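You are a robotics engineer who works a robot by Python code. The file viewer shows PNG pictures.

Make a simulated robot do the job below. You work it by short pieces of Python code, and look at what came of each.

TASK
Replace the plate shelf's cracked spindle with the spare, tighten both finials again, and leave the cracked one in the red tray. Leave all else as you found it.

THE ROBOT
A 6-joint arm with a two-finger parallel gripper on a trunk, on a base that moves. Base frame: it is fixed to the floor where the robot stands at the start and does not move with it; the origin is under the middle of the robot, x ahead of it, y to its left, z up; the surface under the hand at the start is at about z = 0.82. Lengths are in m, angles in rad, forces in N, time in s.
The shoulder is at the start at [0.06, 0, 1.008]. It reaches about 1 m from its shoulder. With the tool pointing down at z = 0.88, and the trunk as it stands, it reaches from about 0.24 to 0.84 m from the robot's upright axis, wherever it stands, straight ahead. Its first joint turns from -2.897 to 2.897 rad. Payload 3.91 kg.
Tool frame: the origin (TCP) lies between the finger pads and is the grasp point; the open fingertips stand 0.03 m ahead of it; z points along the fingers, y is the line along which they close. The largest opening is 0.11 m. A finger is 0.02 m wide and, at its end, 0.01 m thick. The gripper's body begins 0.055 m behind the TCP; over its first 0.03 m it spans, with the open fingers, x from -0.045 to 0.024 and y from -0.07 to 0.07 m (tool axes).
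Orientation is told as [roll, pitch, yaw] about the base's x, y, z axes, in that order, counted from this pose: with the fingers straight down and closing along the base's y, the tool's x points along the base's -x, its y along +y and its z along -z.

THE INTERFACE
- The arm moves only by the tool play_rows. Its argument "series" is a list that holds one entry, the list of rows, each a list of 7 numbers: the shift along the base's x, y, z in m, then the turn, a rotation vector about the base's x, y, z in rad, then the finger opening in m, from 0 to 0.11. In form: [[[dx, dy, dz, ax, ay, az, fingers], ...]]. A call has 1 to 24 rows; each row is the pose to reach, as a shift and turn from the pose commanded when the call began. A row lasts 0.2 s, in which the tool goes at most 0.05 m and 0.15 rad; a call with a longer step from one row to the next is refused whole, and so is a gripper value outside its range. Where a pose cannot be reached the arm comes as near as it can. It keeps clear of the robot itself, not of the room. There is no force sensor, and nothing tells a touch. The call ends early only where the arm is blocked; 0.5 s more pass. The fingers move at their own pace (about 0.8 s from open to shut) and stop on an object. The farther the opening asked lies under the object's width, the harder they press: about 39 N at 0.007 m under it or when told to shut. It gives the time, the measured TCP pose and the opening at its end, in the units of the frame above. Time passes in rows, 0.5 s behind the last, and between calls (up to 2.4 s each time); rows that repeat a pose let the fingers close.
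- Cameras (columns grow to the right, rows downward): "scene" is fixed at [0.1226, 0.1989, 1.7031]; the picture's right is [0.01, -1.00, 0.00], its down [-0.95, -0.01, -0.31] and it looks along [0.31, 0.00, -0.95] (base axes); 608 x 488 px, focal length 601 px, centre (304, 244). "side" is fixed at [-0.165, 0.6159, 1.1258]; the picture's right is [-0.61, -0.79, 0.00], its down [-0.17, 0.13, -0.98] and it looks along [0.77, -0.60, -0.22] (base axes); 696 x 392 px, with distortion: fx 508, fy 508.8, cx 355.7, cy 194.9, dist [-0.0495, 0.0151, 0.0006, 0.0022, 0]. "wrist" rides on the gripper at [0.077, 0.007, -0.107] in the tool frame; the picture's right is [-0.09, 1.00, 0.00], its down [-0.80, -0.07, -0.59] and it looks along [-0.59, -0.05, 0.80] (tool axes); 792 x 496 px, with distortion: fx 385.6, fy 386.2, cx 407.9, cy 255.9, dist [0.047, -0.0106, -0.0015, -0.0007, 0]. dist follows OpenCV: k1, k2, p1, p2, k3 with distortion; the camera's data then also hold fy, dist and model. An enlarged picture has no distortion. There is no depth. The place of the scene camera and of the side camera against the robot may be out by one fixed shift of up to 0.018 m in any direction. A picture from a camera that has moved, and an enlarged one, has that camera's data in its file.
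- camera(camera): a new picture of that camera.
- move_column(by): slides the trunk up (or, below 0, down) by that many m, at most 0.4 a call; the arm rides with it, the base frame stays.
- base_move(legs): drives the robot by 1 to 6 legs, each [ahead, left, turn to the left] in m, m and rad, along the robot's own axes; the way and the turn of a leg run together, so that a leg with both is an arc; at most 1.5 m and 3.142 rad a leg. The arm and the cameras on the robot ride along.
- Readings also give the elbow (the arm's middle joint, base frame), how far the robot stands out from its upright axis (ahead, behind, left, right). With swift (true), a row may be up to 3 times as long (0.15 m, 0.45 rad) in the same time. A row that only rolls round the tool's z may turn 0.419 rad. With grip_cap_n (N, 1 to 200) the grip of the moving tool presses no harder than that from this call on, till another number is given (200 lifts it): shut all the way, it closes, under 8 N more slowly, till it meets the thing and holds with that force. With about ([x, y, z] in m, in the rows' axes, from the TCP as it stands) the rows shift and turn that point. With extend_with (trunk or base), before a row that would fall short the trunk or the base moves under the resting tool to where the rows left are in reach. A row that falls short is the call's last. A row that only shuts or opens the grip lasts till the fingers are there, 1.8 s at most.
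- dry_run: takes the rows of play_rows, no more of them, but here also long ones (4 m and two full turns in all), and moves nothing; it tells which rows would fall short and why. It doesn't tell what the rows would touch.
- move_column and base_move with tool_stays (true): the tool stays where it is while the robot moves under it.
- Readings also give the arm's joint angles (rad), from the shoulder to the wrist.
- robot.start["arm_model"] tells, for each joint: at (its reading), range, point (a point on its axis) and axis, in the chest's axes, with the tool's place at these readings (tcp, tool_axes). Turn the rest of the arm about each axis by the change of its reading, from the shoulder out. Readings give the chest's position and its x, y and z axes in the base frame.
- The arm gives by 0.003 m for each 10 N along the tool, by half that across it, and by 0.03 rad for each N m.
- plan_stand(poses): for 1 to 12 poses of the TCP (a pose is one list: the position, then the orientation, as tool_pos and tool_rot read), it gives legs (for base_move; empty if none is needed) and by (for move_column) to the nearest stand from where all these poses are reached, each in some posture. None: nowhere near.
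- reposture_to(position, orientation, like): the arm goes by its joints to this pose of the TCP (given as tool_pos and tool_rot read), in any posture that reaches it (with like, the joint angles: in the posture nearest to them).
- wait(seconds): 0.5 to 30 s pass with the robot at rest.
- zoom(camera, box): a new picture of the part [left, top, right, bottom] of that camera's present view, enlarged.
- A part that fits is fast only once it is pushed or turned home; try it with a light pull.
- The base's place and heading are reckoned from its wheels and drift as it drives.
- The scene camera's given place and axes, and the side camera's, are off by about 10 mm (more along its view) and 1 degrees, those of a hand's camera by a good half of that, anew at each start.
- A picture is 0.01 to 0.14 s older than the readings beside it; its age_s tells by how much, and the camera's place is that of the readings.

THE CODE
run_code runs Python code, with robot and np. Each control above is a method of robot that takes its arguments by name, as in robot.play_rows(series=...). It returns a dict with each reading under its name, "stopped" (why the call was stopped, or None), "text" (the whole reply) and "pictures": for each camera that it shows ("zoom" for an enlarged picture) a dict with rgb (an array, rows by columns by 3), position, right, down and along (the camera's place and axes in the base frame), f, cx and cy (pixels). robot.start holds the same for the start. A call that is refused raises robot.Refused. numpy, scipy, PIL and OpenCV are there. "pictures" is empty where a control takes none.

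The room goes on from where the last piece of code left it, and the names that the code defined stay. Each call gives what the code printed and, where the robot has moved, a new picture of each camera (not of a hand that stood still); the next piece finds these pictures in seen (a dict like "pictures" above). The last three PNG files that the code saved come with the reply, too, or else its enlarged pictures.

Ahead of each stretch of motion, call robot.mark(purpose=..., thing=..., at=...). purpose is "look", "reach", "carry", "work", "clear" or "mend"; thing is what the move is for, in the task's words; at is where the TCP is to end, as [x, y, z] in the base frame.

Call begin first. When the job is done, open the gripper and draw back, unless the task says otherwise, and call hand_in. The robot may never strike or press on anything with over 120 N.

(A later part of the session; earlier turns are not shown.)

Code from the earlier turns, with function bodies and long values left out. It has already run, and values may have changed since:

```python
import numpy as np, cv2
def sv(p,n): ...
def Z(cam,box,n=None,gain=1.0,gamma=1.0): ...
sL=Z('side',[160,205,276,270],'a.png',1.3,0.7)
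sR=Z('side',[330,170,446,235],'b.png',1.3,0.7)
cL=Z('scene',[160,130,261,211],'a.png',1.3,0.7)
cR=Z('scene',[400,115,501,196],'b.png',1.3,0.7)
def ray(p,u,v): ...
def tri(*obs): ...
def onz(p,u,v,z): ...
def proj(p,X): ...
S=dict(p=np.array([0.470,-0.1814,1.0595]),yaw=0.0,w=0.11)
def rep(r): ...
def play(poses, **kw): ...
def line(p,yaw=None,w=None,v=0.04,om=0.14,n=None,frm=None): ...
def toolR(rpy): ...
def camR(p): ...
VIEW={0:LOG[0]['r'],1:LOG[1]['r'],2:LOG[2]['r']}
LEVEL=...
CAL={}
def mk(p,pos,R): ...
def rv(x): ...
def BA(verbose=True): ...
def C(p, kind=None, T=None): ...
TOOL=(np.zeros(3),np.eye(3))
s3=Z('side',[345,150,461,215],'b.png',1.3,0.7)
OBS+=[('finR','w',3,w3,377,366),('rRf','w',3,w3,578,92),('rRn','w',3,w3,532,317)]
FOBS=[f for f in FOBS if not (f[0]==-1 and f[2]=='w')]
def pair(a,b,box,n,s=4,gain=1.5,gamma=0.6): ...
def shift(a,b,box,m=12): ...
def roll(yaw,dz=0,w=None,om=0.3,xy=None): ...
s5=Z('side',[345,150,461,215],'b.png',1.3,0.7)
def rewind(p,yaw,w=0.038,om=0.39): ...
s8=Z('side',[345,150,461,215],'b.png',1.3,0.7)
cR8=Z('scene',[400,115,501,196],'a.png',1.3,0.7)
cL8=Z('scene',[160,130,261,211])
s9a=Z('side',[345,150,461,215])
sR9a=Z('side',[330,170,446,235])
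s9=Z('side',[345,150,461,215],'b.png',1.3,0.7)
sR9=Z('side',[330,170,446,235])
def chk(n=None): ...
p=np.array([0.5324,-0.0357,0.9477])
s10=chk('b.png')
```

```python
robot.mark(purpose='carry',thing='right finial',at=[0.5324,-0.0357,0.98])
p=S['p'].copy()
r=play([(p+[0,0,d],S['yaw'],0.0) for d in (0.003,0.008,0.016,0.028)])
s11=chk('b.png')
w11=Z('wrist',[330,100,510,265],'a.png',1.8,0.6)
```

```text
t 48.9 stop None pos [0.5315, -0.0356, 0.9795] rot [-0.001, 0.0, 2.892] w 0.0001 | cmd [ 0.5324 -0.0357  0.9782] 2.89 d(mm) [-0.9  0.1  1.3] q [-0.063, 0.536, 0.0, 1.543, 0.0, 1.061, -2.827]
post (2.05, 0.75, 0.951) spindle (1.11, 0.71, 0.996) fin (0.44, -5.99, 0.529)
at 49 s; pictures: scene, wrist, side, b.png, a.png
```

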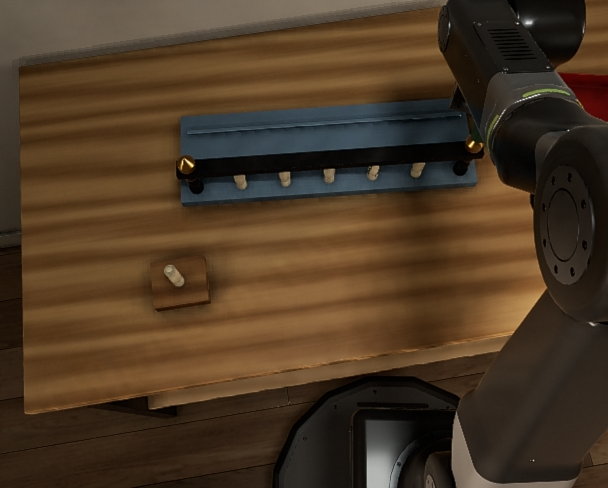

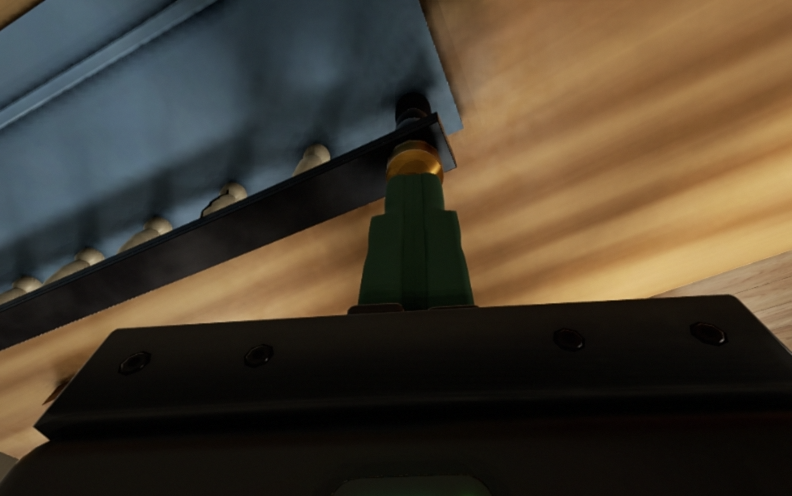

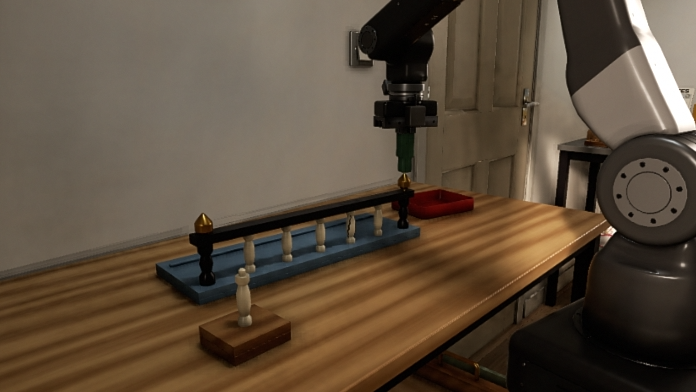

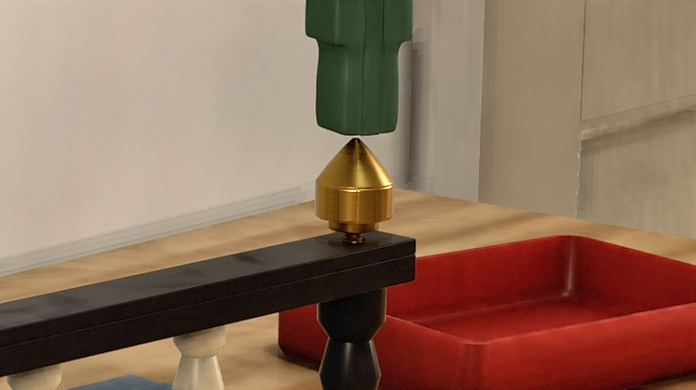

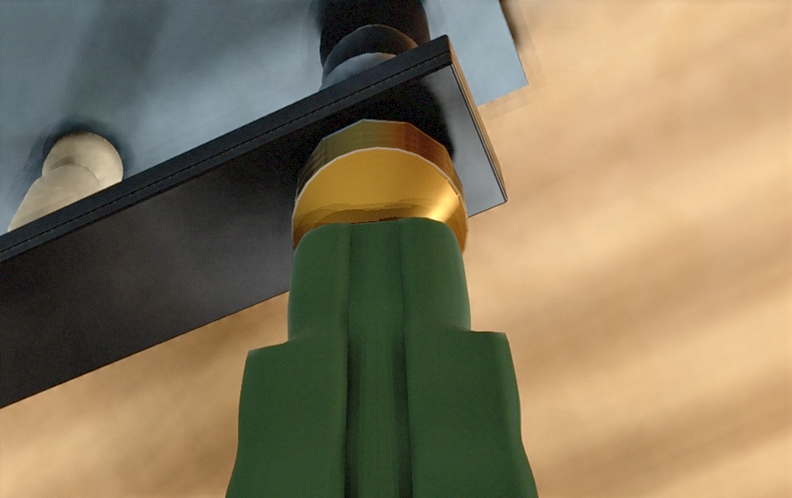

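```python
pair(s10,s11,(300,115,430,280),'a.png')
cR11=Z('scene',[400,115,501,196],'b.png',1.3,0.7)
cL11=Z('scene',[160,130,261,211])
print('R spindle',shift(cR,cR11,(50,280,170,390),20),'R post',shift(cR,cR11,(300,300,420,380),20),'L',shift(cL,cL11,(90,140,280,400),20))
print(r['text'])
```

```text
R spindle (-1.94, 3.51, 0.912) R post (-1.59, 4.35, 0.99) L (-1.8, 0.22, 0.999)
time_s: 48.9
tool_pos: [0.5315, -0.0356, 0.9795]
tool_rot: [-0.001, 0.0, 2.892]
width: 0.0001
joint angles: [-0.063, 0.536, 0.0, 1.543, 0.0, 1.061, -2.827]
elbow: [0.2358, 0.0116, 1.4026]
joints allow a turn about the tool's z of: [5.76, -0.175]
trunk travel left (down, up): [-0.423, 0.117]
robot x, y, heading: [0.0014, 0.0007, -0.001]
stands out: [0.631, 0.28, 0.28, 0.28]
chest position: [0.0018, -0.0008, 1.0077]
chest axes: [[1.0, 0.0, -0.001], [0.0, 1.0, 0.0], [0.001, 0.0, 1.0]]
at 49 s; pictures: a.png, b.png
```

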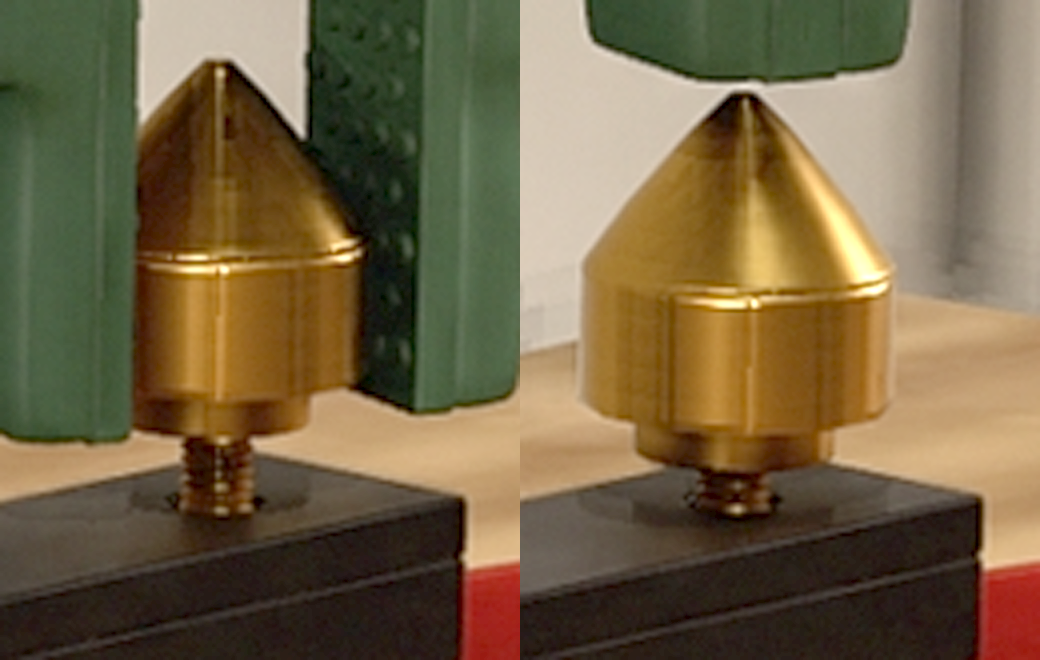

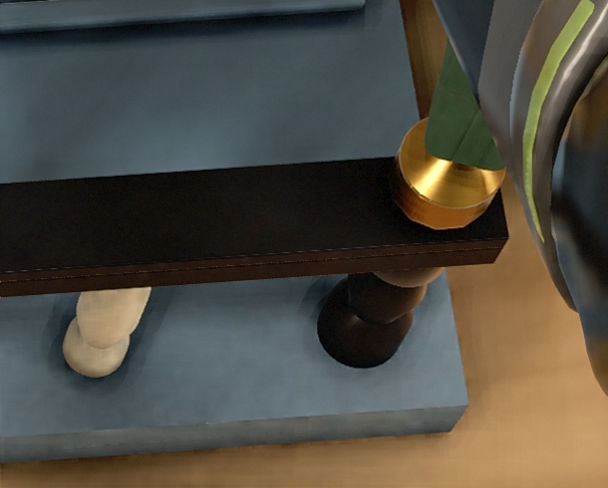

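```python
def sm(t): return t*t*(3-2*t)
def trap(t,a=0.2):
    # trapezoid speed profile
    v=1/(1-a)
    return v*t*t/(2*a) if t<a else (1-v*(1-t)**2/(2*a) if t>1-a else v*(t-a/2))
def arc(p,yaw,w,n,up=0.0,a=0.15,prof=sm):
    p0=S['p'].copy();y0=S['yaw'];p=np.array(p,float);out=[]
    for k in range(1,n+1):
        t=k/n;q=p0+(p-p0)*prof(t);q[2]+=up*np.sin(np.pi*t)**0.7 if t<1 else 0
        out.append((q,y0+(yaw-y0)*trap(t,a),w))
    return out
robot.mark(purpose='reach',thing='left finial',at=[0.4919,0.3717,0.9445])
r=play(arc([0.4922,0.3717,0.985],0.0,0.042,23,up=0.02,a=0.12))
w12=Z('wrist',[330,90,510,205],'a.png',1.8,0.6)
s12=Z('side',[140,150,285,290],'b.png',1.3,0.7)
```

```text
t 54.4 stop None pos [0.4921, 0.37, 0.9856] rot [-0.005, 0.004, 0.006] w 0.0422 | cmd [0.4922 0.3717 0.985 ] 0.0 d(mm) [-0.1 -1.7  0.6] q [-0.824, 0.717, 0.0, 1.215, 0.002, 1.215, 0.819]
at 54 s; pictures: scene, wrist, side, a.png, b.png
```

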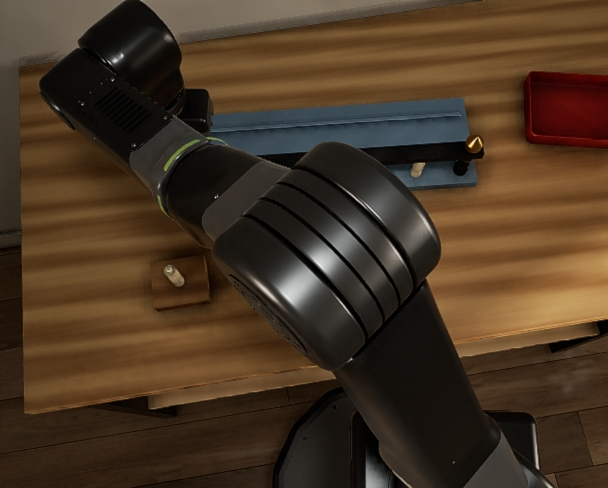

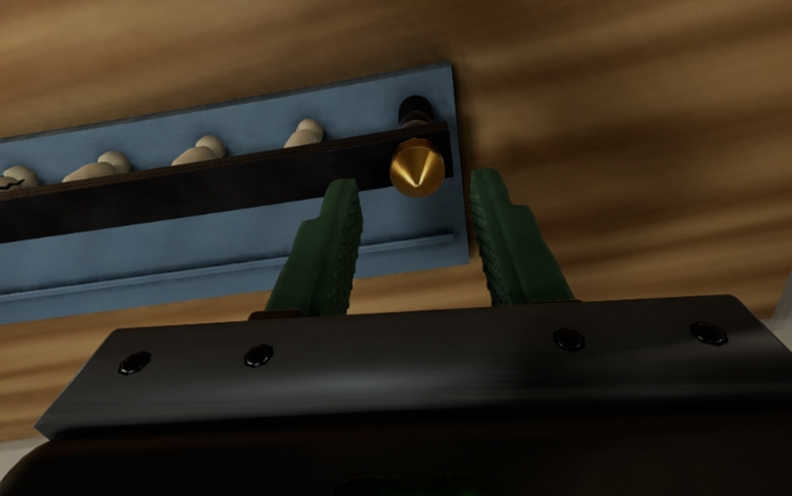

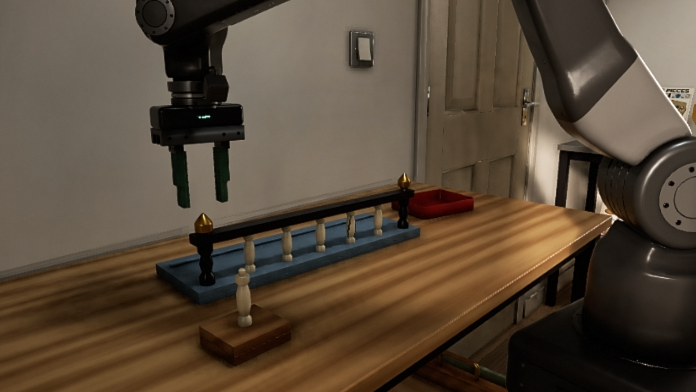

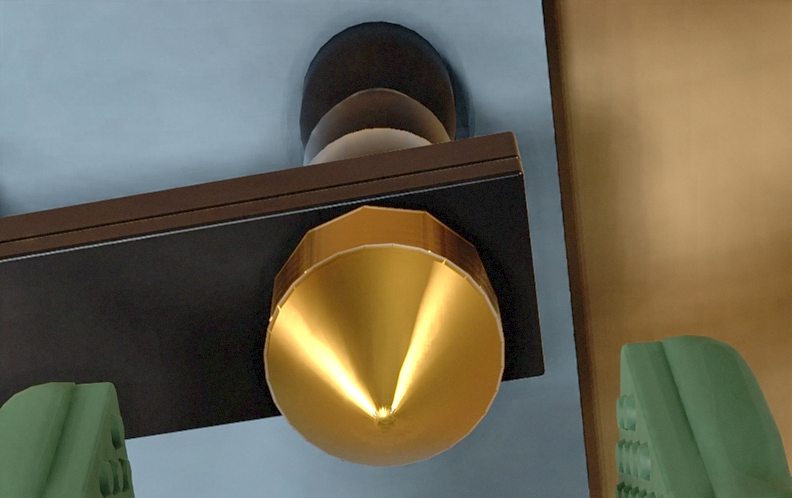

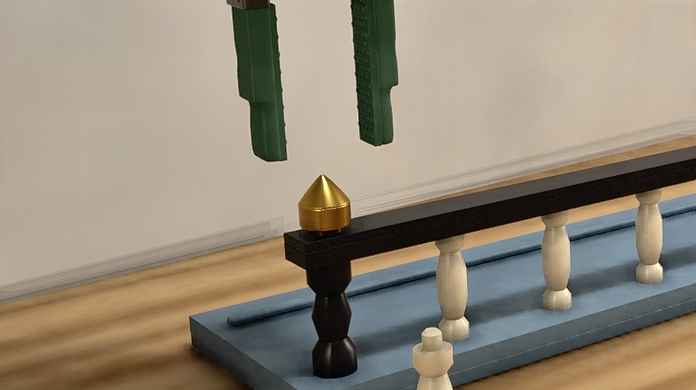

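```python
VIEW[4]=r
OBS+=[('finL2','w',4,w12,385,417),('finL2','s',None,s12,322,177),('rLn2','w',4,w12,523,173),('rLn2','s',None,s12,306,247),('rLf2','w',4,w12,544,374),('rLf2','s',None,s12,284,234)]
LEVEL+=[('finL2','finL'),('rLn2','rLn'),('rLf2','rLf')]
FOBS+=[(1,1,'s',4,s12,286,159),(-1,-1,'s',4,s12,360,140),(1,-1,'s',4,s12,375,145)]
BA()
cR12=Z('scene',[400,115,501,196],'a.png',1.3,0.7)
sR12=Z('side',[330,170,446,235],'b.png',1.3,0.7)
w12b=Z('wrist',[0,110,340,320],'c.png',1.8,0.6)
```

```text
cost 15.903639392811154 209
c [ 6.3 -6.7 -8.3  7.9 -1.1  4.5]
s [ 8.  -4.2 -2.8  0.3  8.8  0.6]
w [-3.3 -1.8  3.3  3.9 -9.4 -3. ]
fg [-0.3  0.7 -0.2]
view 0 [ 0.  -0.   0.2  0.2 -0.3 -0.5]
view 1 [ 0.1  0.1 -0.   0.2 -0.1  0.2]
view 2 [ 0.7 -0.6  0.1 -0.3 -0.3  0.1]
view 3 [-1.3  0.3 -0.1  0.   0.3 -0.4]
view 4 [-0.1  0.  -0.2 -0.1  0.1 -0. ]
b1 [0.3036 0.418  0.844 ]
b2 [0.3179 0.3401 0.8439]
b2b [0.3181 0.3404 0.8209]
b3 [0.3859 0.3525 0.8439]
b4 [0.3717 0.4302 0.8439]
finL [0.4948 0.3702 0.9407]
finL2 [0.4947 0.3708 0.9407]
finR [ 0.5326 -0.0361  0.9408]
rLf [0.5053 0.3879 0.9124]
rLf2 [0.5049 0.3886 0.9124]
rLn [0.4818 0.3857 0.9123]
rLn2 [0.4817 0.3866 0.9122]
rRf [ 0.546  -0.0518  0.9123]
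rRn [ 0.5225 -0.0539  0.9122]
shLf [0.6179 0.4063 0.8388]
shLn [0.4704 0.3927 0.8388]
shLnb [0.471  0.3926 0.821 ]
shRf [ 0.6615 -0.0489  0.8387]
shRn [ 0.5123 -0.0632  0.8387]
spare [0.3445 0.3852 0.9111]
at 54 s; pictures: a.png, b.png, c.png
```

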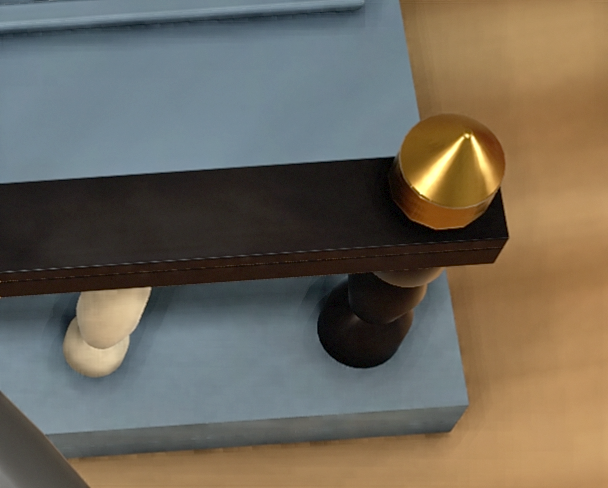

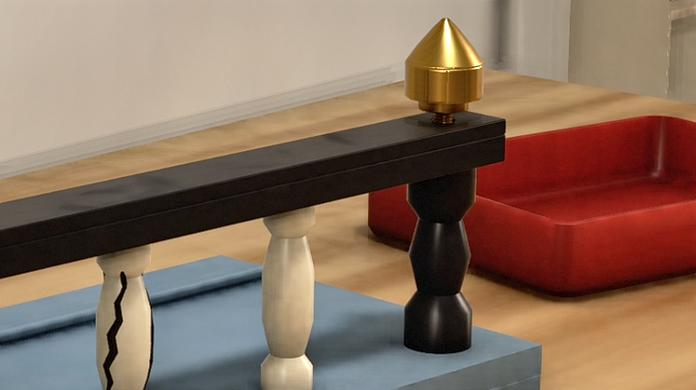

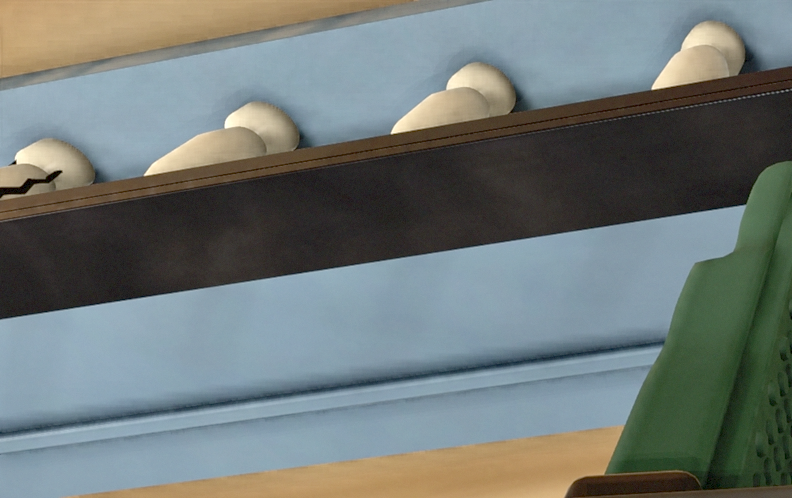

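```python
p=np.array([0.4950,0.3712,0.9443])
r=play([(p+[0,0,d],0.0,0.042) for d in (0.028,0.014,0.004,0)])
w13=Z('wrist',[330,150,510,265],'a.png',1.8,0.6)
s13=Z('side',[150,190,266,255],'b.png',1.3,0.7)
print(proj(C(w13,'w',TOOL),[0,0,0.9443-0.9407]))
```

```text
t 55.6 stop None pos [0.4937, 0.3714, 0.9433] rot [-0.005, 0.004, 0.006] w 0.0422 | cmd [0.495  0.3712 0.9443] 0.0 d(mm) [-1.3  0.2 -1. ] q [-0.819, 0.771, 0.0, 1.248, 0.002, 1.126, 0.813]
[378.65701646 367.25257954]
at 56 s; pictures: scene, wrist, side, a.png, b.png
```

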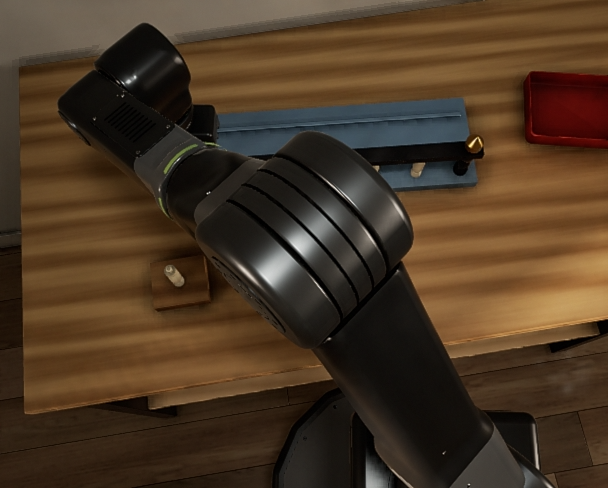

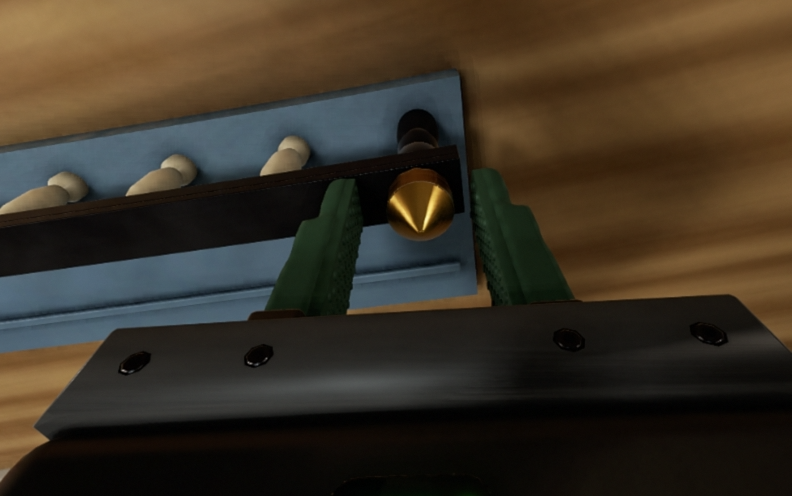

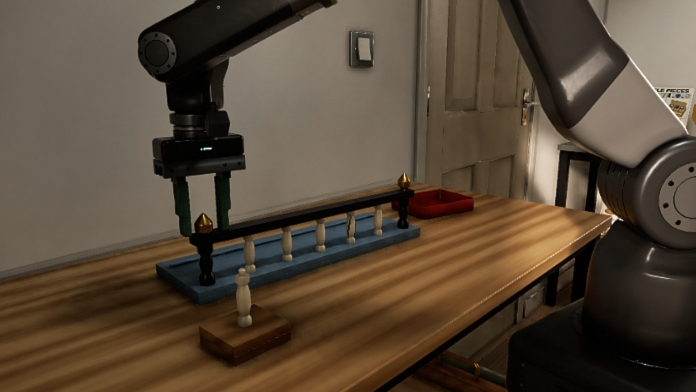

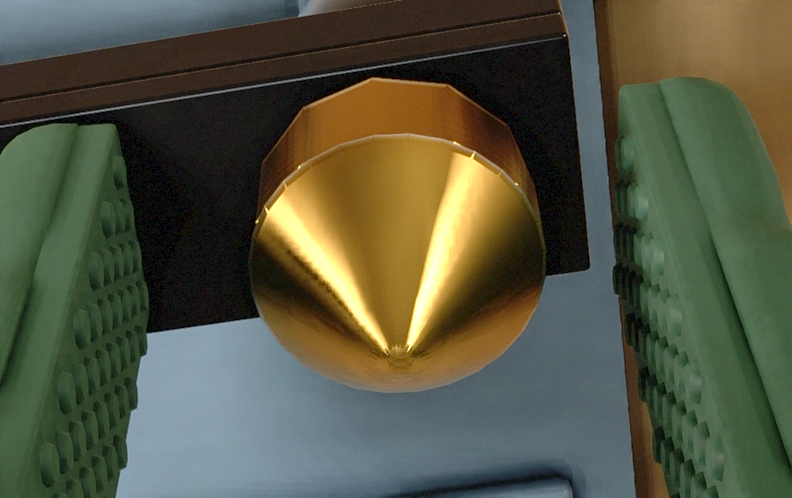

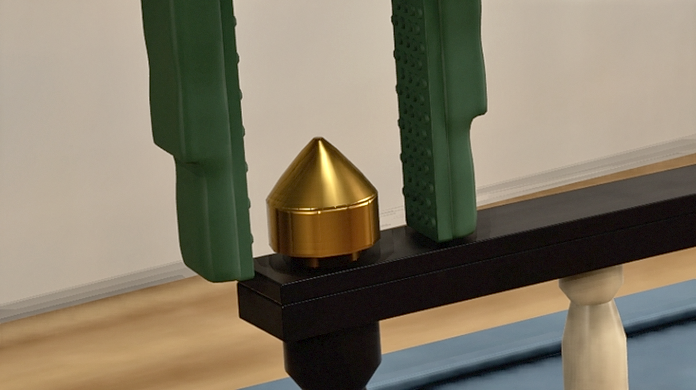

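```python
robot.mark(purpose='work',thing='left finial',at=[0.4944,0.3724,0.9445])
p=np.array([0.4944,0.3724,0.9443])
rows=[(p,0.0,0.034),(p,0.0,0.0)]+[(p,a,0.0) for a in (0.1,0.28)]+line(p+[0,0,0.0006],3.62,0.0,om=0.31,frm=(p,0.28,0.0))
r=play(rows)
def chkL(n=None):
    a=Z('side',[150,190,266,255],n,1.3,0.7)
    print('post',shift(s13,a,(280,325,390,377)),'spindle',shift(s13,a,(550,255,640,377)))
    return a
w14=Z('wrist',[330,150,510,265],'a.png',1.8,0.6)
s14=chkL('b.png')
```

```text
t 59.3 stop None pos [0.4949, 0.3724, 0.9436] rot [-0.004, -0.002, -2.664] w 0.0238 | cmd [0.4944 0.3724 0.9449] 3.62 d(mm) [ 0.5  0.  -1.3] q [-0.82, 0.77, 0.0, 1.25, 0.005, 1.122, -2.801]
post (0.16, -1.08, 0.999) spindle (0.06, -0.76, 0.999)
at 59 s; pictures: scene, wrist, side, a.png, b.png
```

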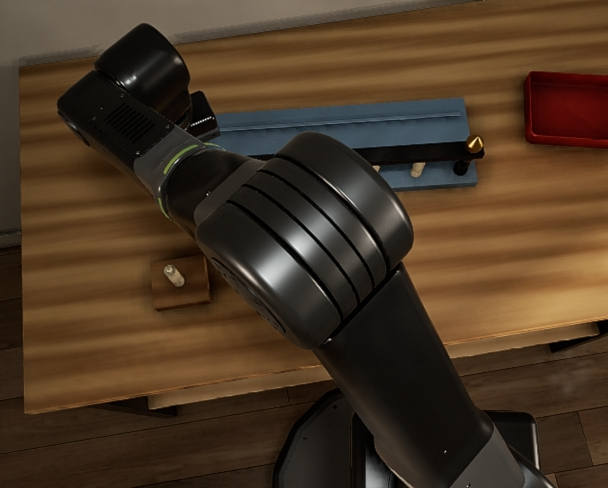

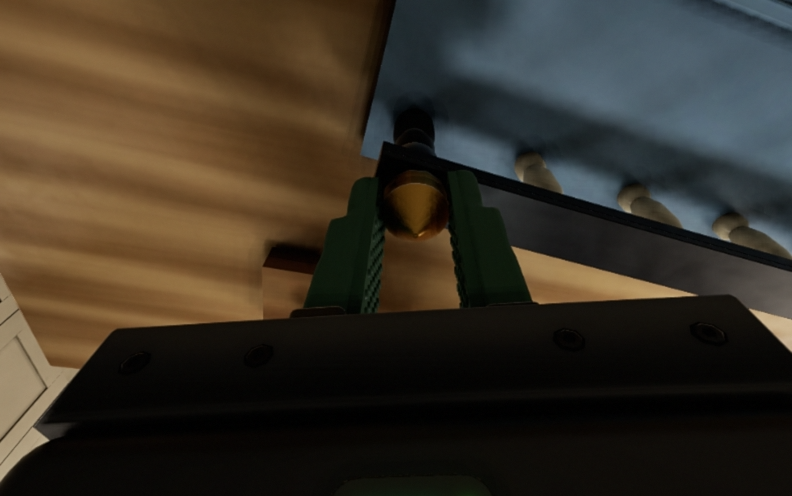

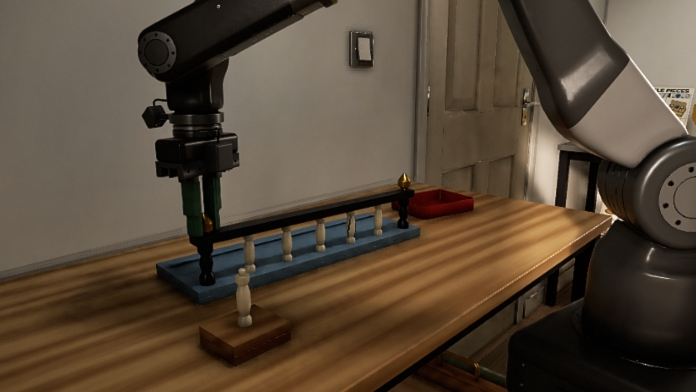

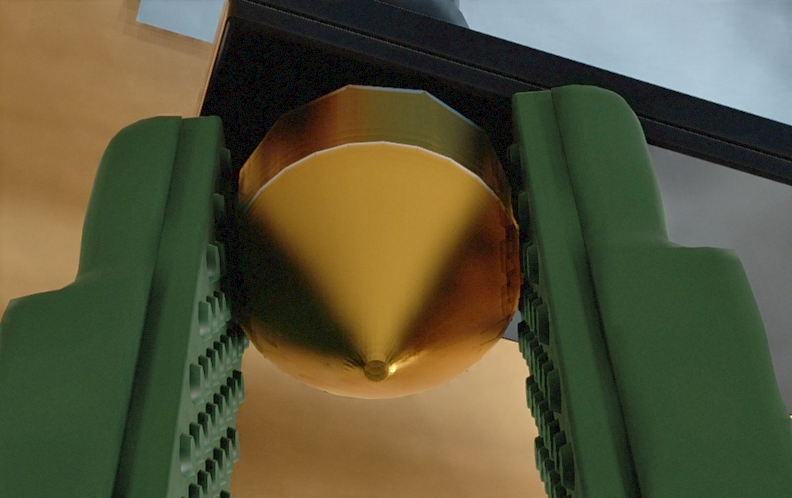

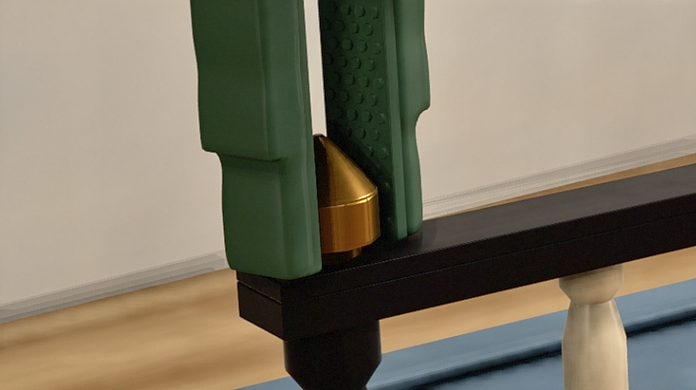

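```python
p=np.array([0.4944,0.3724,0.9446])
for k in range(3):
    r=play(rewind(p,-2.12)+[(p,-2.12,0.0)])
    if r['stopped'] or not 0.021<r['width']<0.026: break
    r=play(roll(3.64,0.001,om=0.32))
    s15=chkL('b.png')
    if r['stopped'] or not 0.021<r['width']<0.026: break
w15=Z('wrist',[330,150,510,265],'a.png',1.8,0.6)
```

```text
t 64.0 stop None pos [0.4933, 0.3707, 0.9449] rot [-0.001, -0.004, -2.123] w 0.023 | cmd [0.4944 0.3724 0.9446] -2.12 d(mm) [-1.1 -1.7  0.3] q [-0.822, 0.77, 0.0, 1.246, -0.002, 1.127, 2.946]
t 68.0 stop None pos [0.4948, 0.3722, 0.946] rot [-0.001, -0.007, -2.645] w 0.023 | cmd [0.4944 0.3724 0.9456] 3.64 d(mm) [ 0.4 -0.2  0.4] q [-0.822, 0.77, 0.0, 1.246, 0.002, 1.131, -2.819]
post (1.8, -0.32, 0.999) spindle (1.41, -0.37, 0.997)
t 72.1 stop None pos [0.4947, 0.3722, 0.9442] rot [-0.002, -0.005, -2.12] w 0.0239 | cmd [0.4944 0.3724 0.9446] -2.12 d(mm) [ 0.3 -0.2 -0.4] q [-0.824, 0.771, 0.0, 1.244, 0.0, 1.129, 2.943]
t 76.2 stop None pos [0.4934, 0.3729, 0.9465] rot [0.003, 0.002, -2.641] w 0.0238 | cmd [0.4944 0.3724 0.9456] 3.64 d(mm) [-1.   0.5  0.9] q [-0.824, 0.766, 0.0, 1.25, -0.003, 1.124, -2.815]
post (2.19, -0.24, 0.999) spindle (1.84, -0.17, 0.998)
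t 80.4 stop None pos [0.493, 0.3735, 0.9453] rot [-0.002, -0.004, -2.125] w 0.024 | cmd [0.4944 0.3724 0.9446] -2.12 d(mm) [-1.4  1.1  0.7] q [-0.822, 0.77, 0.0, 1.248, 0.0, 1.124, 2.946]
t 84.4 stop None pos [0.4937, 0.3727, 0.9449] rot [-0.004, -0.004, -2.646] w 0.024 | cmd [0.4944 0.3724 0.9456] 3.64 d(mm) [-0.7  0.3 -0.7] q [-0.82, 0.77, 0.0, 1.246, 0.005, 1.127, -2.817]
post (0.68, -0.35, 0.997) spindle (0.4, -0.41, 0.998)
at 84 s; pictures: scene, wrist, side, b.png, a.png
```

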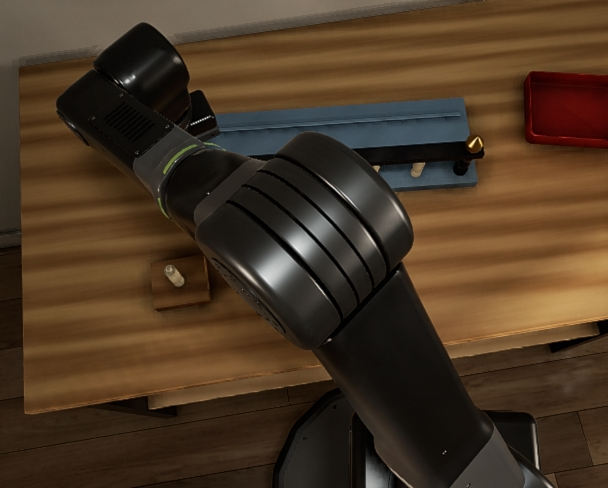

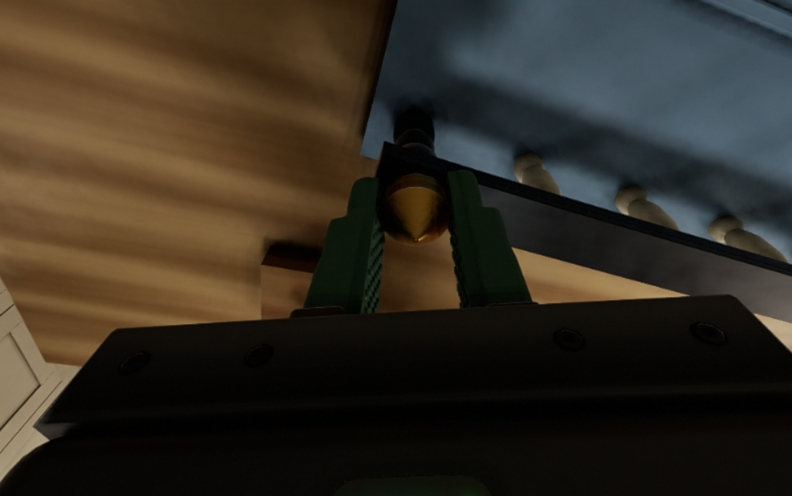

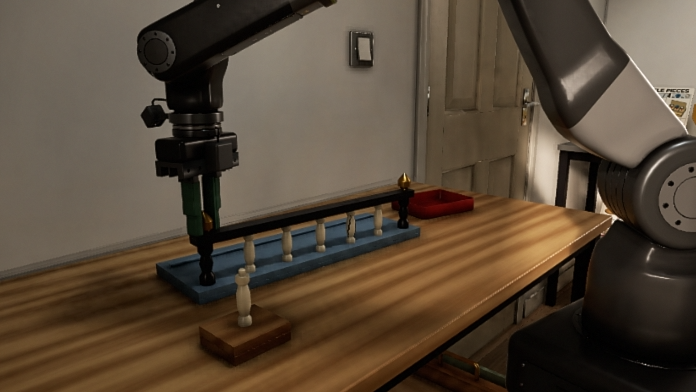

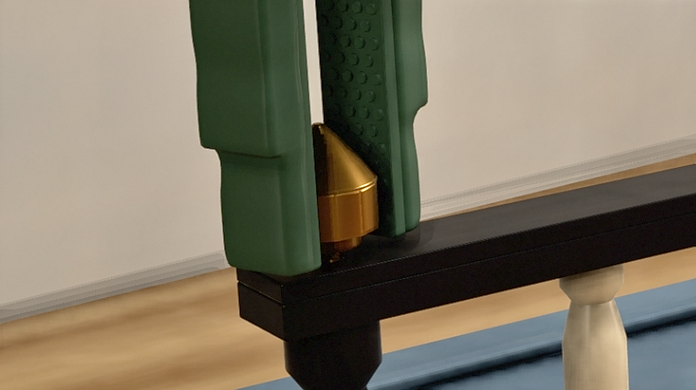

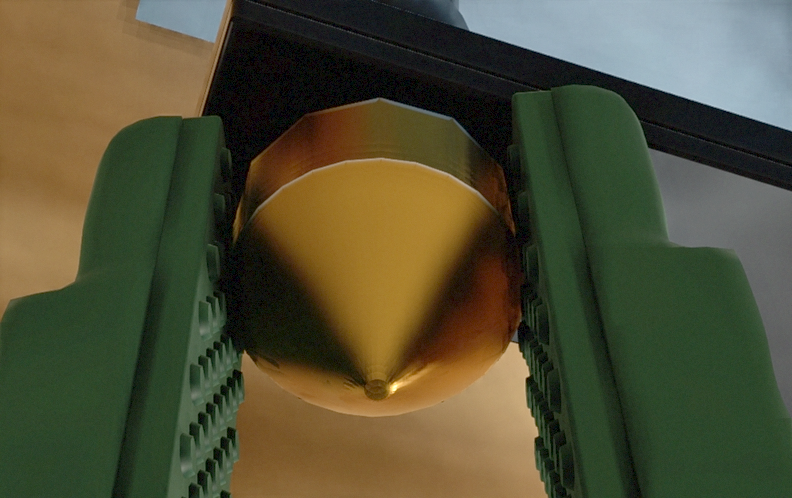

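```python
r=play(rewind(p,-2.12)+[(p,-2.12,0.0)])
r=play(roll(3.64,0.003,om=0.32))
s16=chkL('b.png')
w16=Z('wrist',[330,150,510,265],'a.png',1.8,0.6)
pair(s15,s16,(260,100,400,300),'c.png',3)
```

```text
t 88.7 stop None pos [0.4937, 0.3723, 0.946] rot [-0.001, -0.002, -2.119] w 0.0239 | cmd [0.4944 0.3724 0.9446] -2.12 d(mm) [-0.7 -0.1  1.4] q [-0.824, 0.768, 0.0, 1.25, 0.0, 1.124, 2.943]
t 92.7 stop None pos [0.4939, 0.3728, 0.9478] rot [0.002, -0.006, -2.64] w 0.0239 | cmd [0.4944 0.3724 0.9476] 3.64 d(mm) [-0.5  0.4  0.2] q [-0.824, 0.766, 0.0, 1.244, -0.002, 1.134, -2.817]
post (0.32, -0.57, 0.997) spindle (0.15, -0.31, 0.999)
at 93 s; pictures: scene, wrist, side, b.png, a.png, c.png
```

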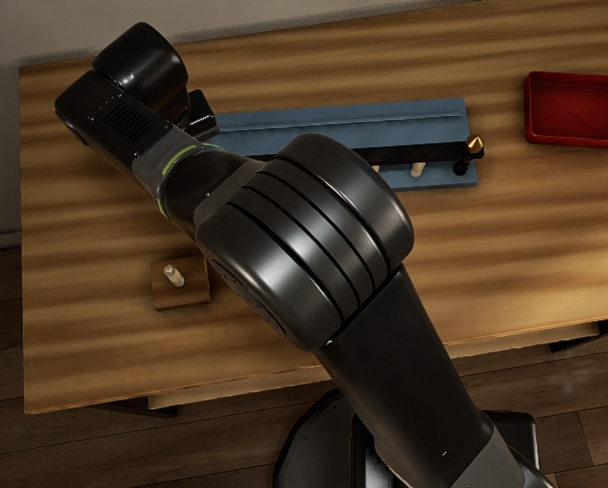

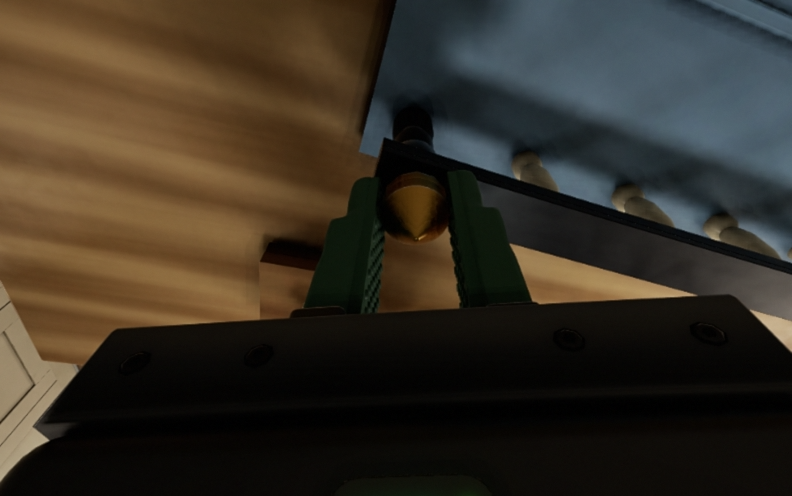

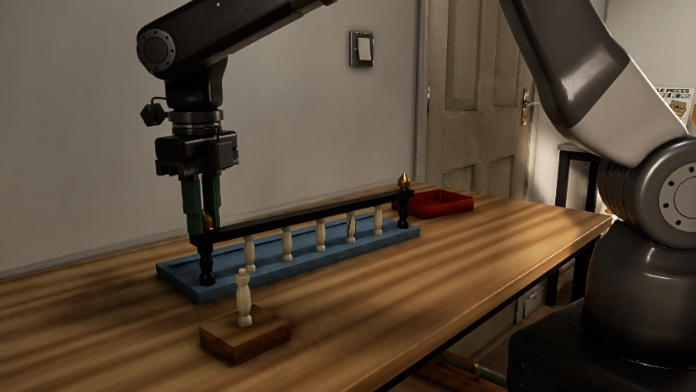

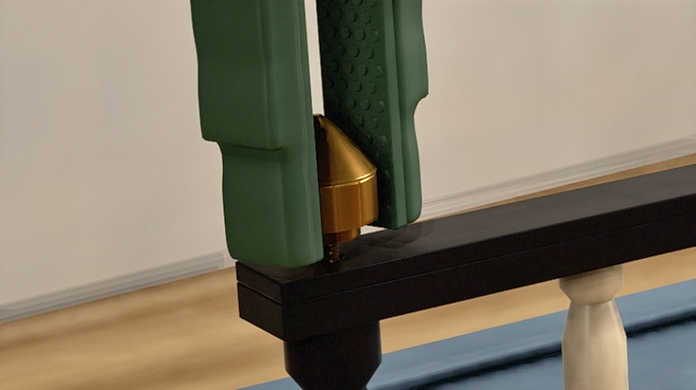

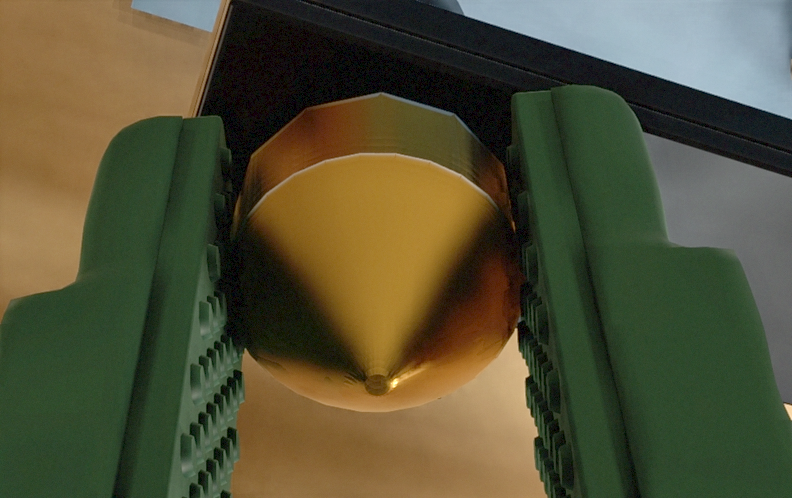

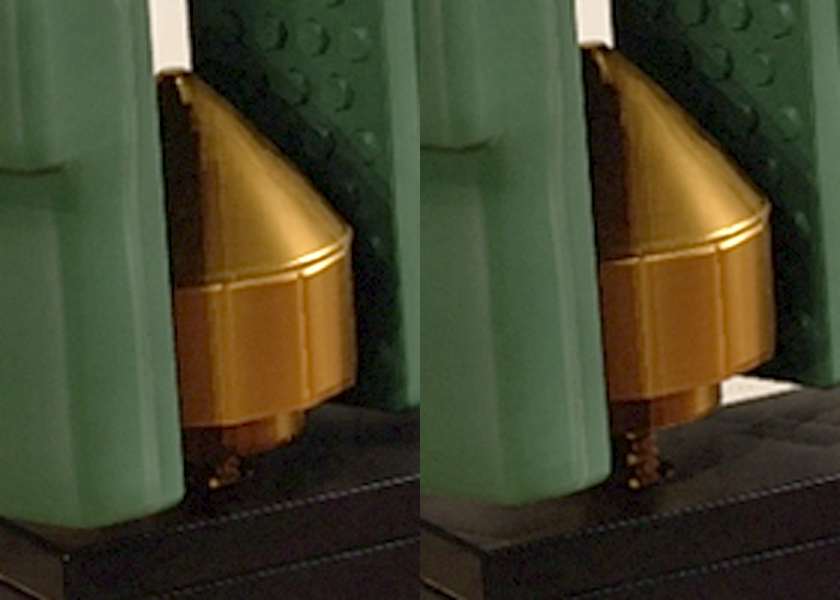

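```python
robot.mark(purpose='clear',thing='left finial',at=[0.4944,0.3724,0.985])
p=S['p']+[0,0,-0.001]
r=play([(p,3.64,0.0),(p,3.64,0.044),(p+[0,0,0.012],3.64,0.044)])
s17=chkL('b.png')
robot.mark(purpose='reach',thing='rail',at=[0.513,0.1685,0.9305])
def bez(P,n,prof=sm):
    P=np.array(P,float);from math import comb
    m=len(P)-1;ts=np.linspace(0,1,400)
    c=np.array([sum(comb(m,i)*t**i*(1-t)**(m-i)*P[i] for i in range(m+1)) for t in ts])
    s=np.r_[0,np.cumsum(np.linalg.norm(np.diff(c,axis=0),axis=1))];s/=s[-1]
    return [np.array([np.interp(prof(k/n),s,c[:,j]) for j in range(3)]) for k in range(1,n+1)]
def curve(P,yaw,w,n,t0=0.0,t1=1.0,prof=sm,a=0.15):
    pts=bez([S['p']]+list(P),n,prof);y0=S['yaw']
    return [(q,y0+(yaw-y0)*trap(min(1,max(0,((k+1)/n-t0)/(t1-t0))),a),w) for k,q in enumerate(pts)]
YR=np.arctan2(0.4079,-0.0371);print(YR)
rows=curve([[0.4944,0.3724,1.03],[0.4944,0.3724,1.01],[0.513,0.1685,1.02],[0.513,0.1685,0.965]],YR,0.044,17,prof=lambda t:trap(t,0.25))
for q in rows[:6]: print(q[0].round(3),round(q[1],2))
r=play(rows)
w18=Z('wrist',[280,0,560,310],'a.png',1.8,0.6)
```

```text
t 94.1 stop None pos [0.4938, 0.3705, 0.959] rot [-0.004, -0.002, -2.645] w 0.0438 | cmd [0.4944 0.3724 0.9586] 3.64 d(mm) [-0.6 -1.9  0.4] q [-0.82, 0.752, 0.0, 1.236, 0.005, 1.154, -2.822]
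post (0.32, -0.58, 0.997) spindle (0.16, -0.3, 0.999)
1.6615004226605112
[0.494 0.372 0.961] 3.61
[0.494 0.372 0.968] 3.53
[0.494 0.372 0.98 ] 3.4
[0.495 0.368 0.996] 3.27
[0.496 0.352 1.008] 3.13
[0.498 0.332 1.011] 2.99
t 97.8 stop None pos [0.5123, 0.1685, 0.9653] rot [0.001, 0.002, 1.663] w 0.0438 | cmd [0.513  0.1685 0.965 ] 1.662 d(mm) [-0.7  0.   0.3] q [-0.49, 0.574, 0.0, 1.527, -0.002, 1.04, -1.169]
at 98 s; pictures: scene, wrist, side, b.png, a.png
```

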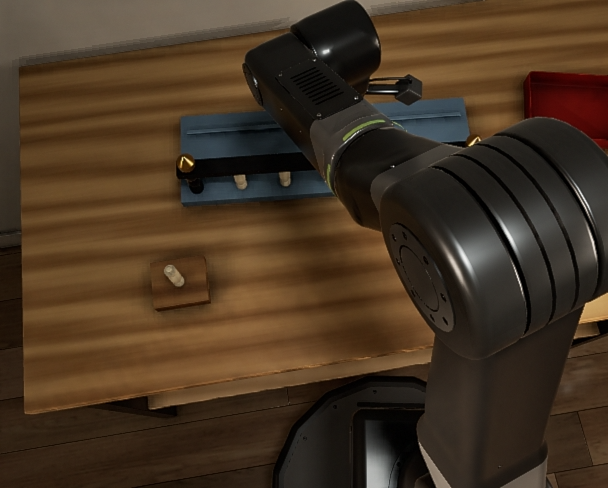

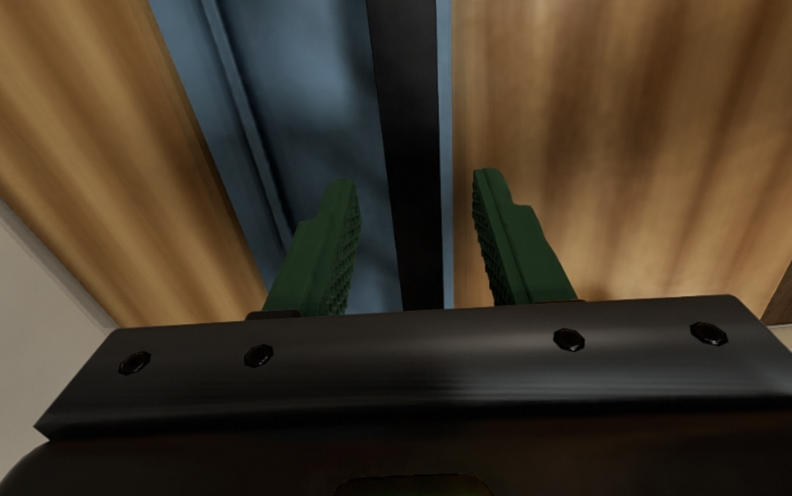

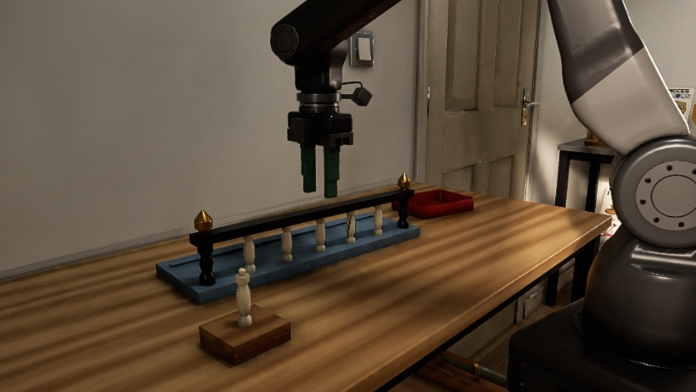

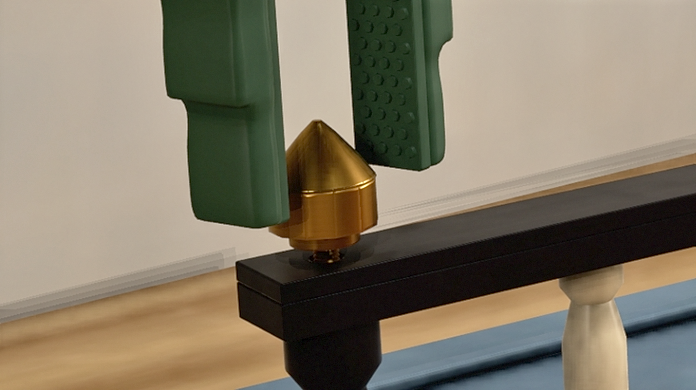

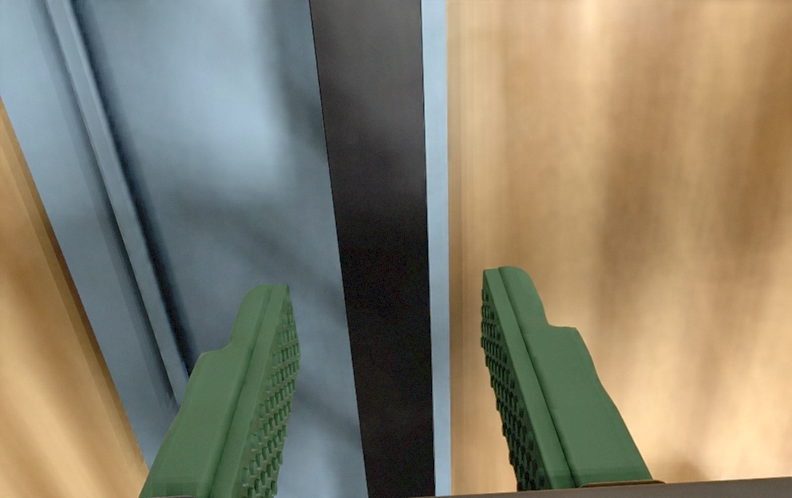

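```python
def pose(r): return (np.array(r['tool_pos']),toolR(r['tool_rot']))
ct=C(w18,'w',TOOL);h=0.9653-0.9122
for (a,b) in (((309,2),(421,2)),((335,230),(427,230)),((368,492),(435,492))):
    A=onz(ct,*a,h);B=onz(ct,*b,h);print(A,B,(A+B)/2)
cs=C(sL,'s');P=CAL['P']
# rail thickness from the near-left corner
for z in (0.900,0.899,0.898,0.897): print(z,proj(cs,[*P['rLn'][:2],z]))
REF=dict(sL=Z('side',[160,205,276,270]),sR=Z('side',[330,170,446,235]),sM=Z('side',[255,190,371,255],'a.png',1.4,0.65),sA=Z('side',[150,160,440,330],'b.png',1.4,0.65),cL=Z('scene',[160,130,261,211],'c.png',1.3,0.7))
```

```text
[ 0.0628 -0.0118  0.0531] [0.0608 0.0118 0.0531] [0.0618 0.     0.0531]
[ 0.013  -0.0125  0.0531] [0.011  0.0112 0.0531] [ 0.012   -0.00065  0.0531 ]
[-0.0814 -0.0128  0.0531] [-0.0833  0.0105  0.0531] [-0.08235 -0.00115  0.0531 ]
0.9 [228.24140909 248.97283679]
0.899 [228.53395495 253.17521425]
0.898 [228.8263044  257.37477028]
0.897 [229.11845763 261.57150773]
at 98 s; pictures: a.png, b.png, c.png
```

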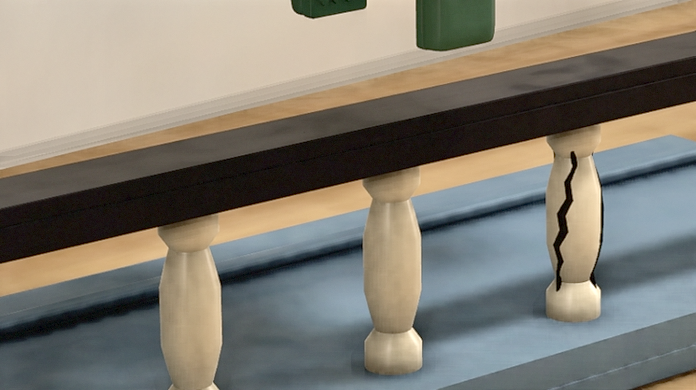

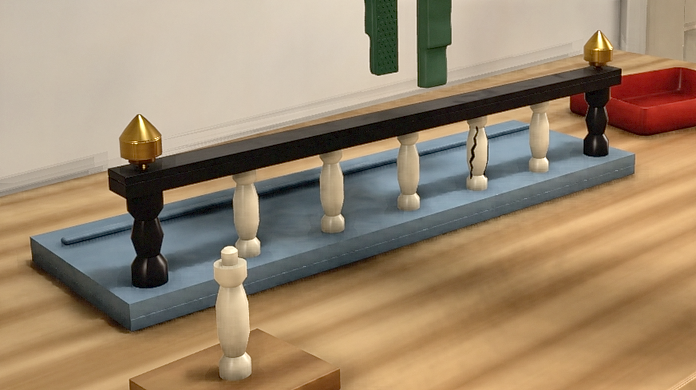

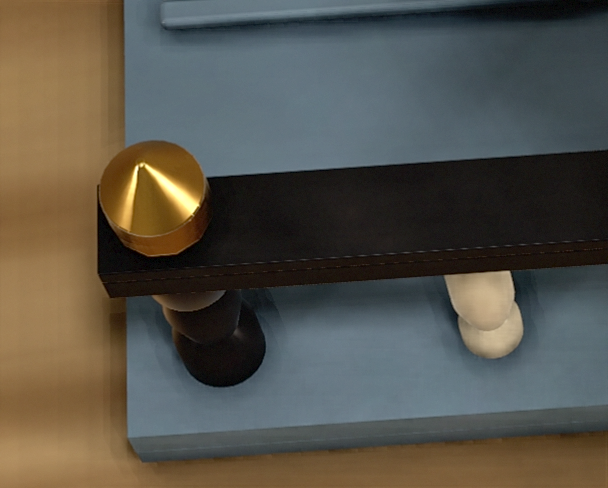

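```python
YR=1.658
PG=np.array([0.5132,0.1685,0.9305])
r=play([(PG+[0,0,d],YR,0.04) for d in (0.022,0.009,0.002,0)]+[(PG,YR,0.0)])
wG=Z('wrist',[280,0,560,310]);sG=Z('side',[255,190,371,255],'a.png',1.4,0.65)
rG=r
robot.mark(purpose='carry',thing='rail',at=[0.445,0.125,0.851])
r=play([(PG+[0,0,d],YR,0.0) for d in (0.0015,0.0035,0.0055)])
a=Z('side',[160,205,276,270],'b.png',1.4,0.65);b=Z('side',[330,170,446,235],'c.png',1.4,0.65)
print('L post',shift(REF['sL'],a,(225,290,335,377)),'R post',shift(REF['sR'],b,(395,220,480,360)))
```

```text
t 99.6 stop None pos [0.5134, 0.1681, 0.9308] rot [0.005, 0.003, 1.661] w 0.0237 | cmd [0.5132 0.1685 0.9305] 1.658 d(mm) [ 0.2 -0.4  0.3] q [-0.49, 0.63, 0.0, 1.557, -0.002, 0.96, -1.168]
t 100.7 stop None pos [0.5118, 0.1681, 0.9351] rot [0.005, 0.0, 1.659] w 0.0237 | cmd [0.5132 0.1685 0.936 ] 1.658 d(mm) [-1.4 -0.4 -0.9] q [-0.49, 0.621, 0.0, 1.553, 0.002, 0.972, -1.171]
L post (-0.01, 0.01, 0.999) R post (0.0, 0.01, 1.0)
at 101 s; pictures: scene, wrist, side, a.png, b.png, c.png
```

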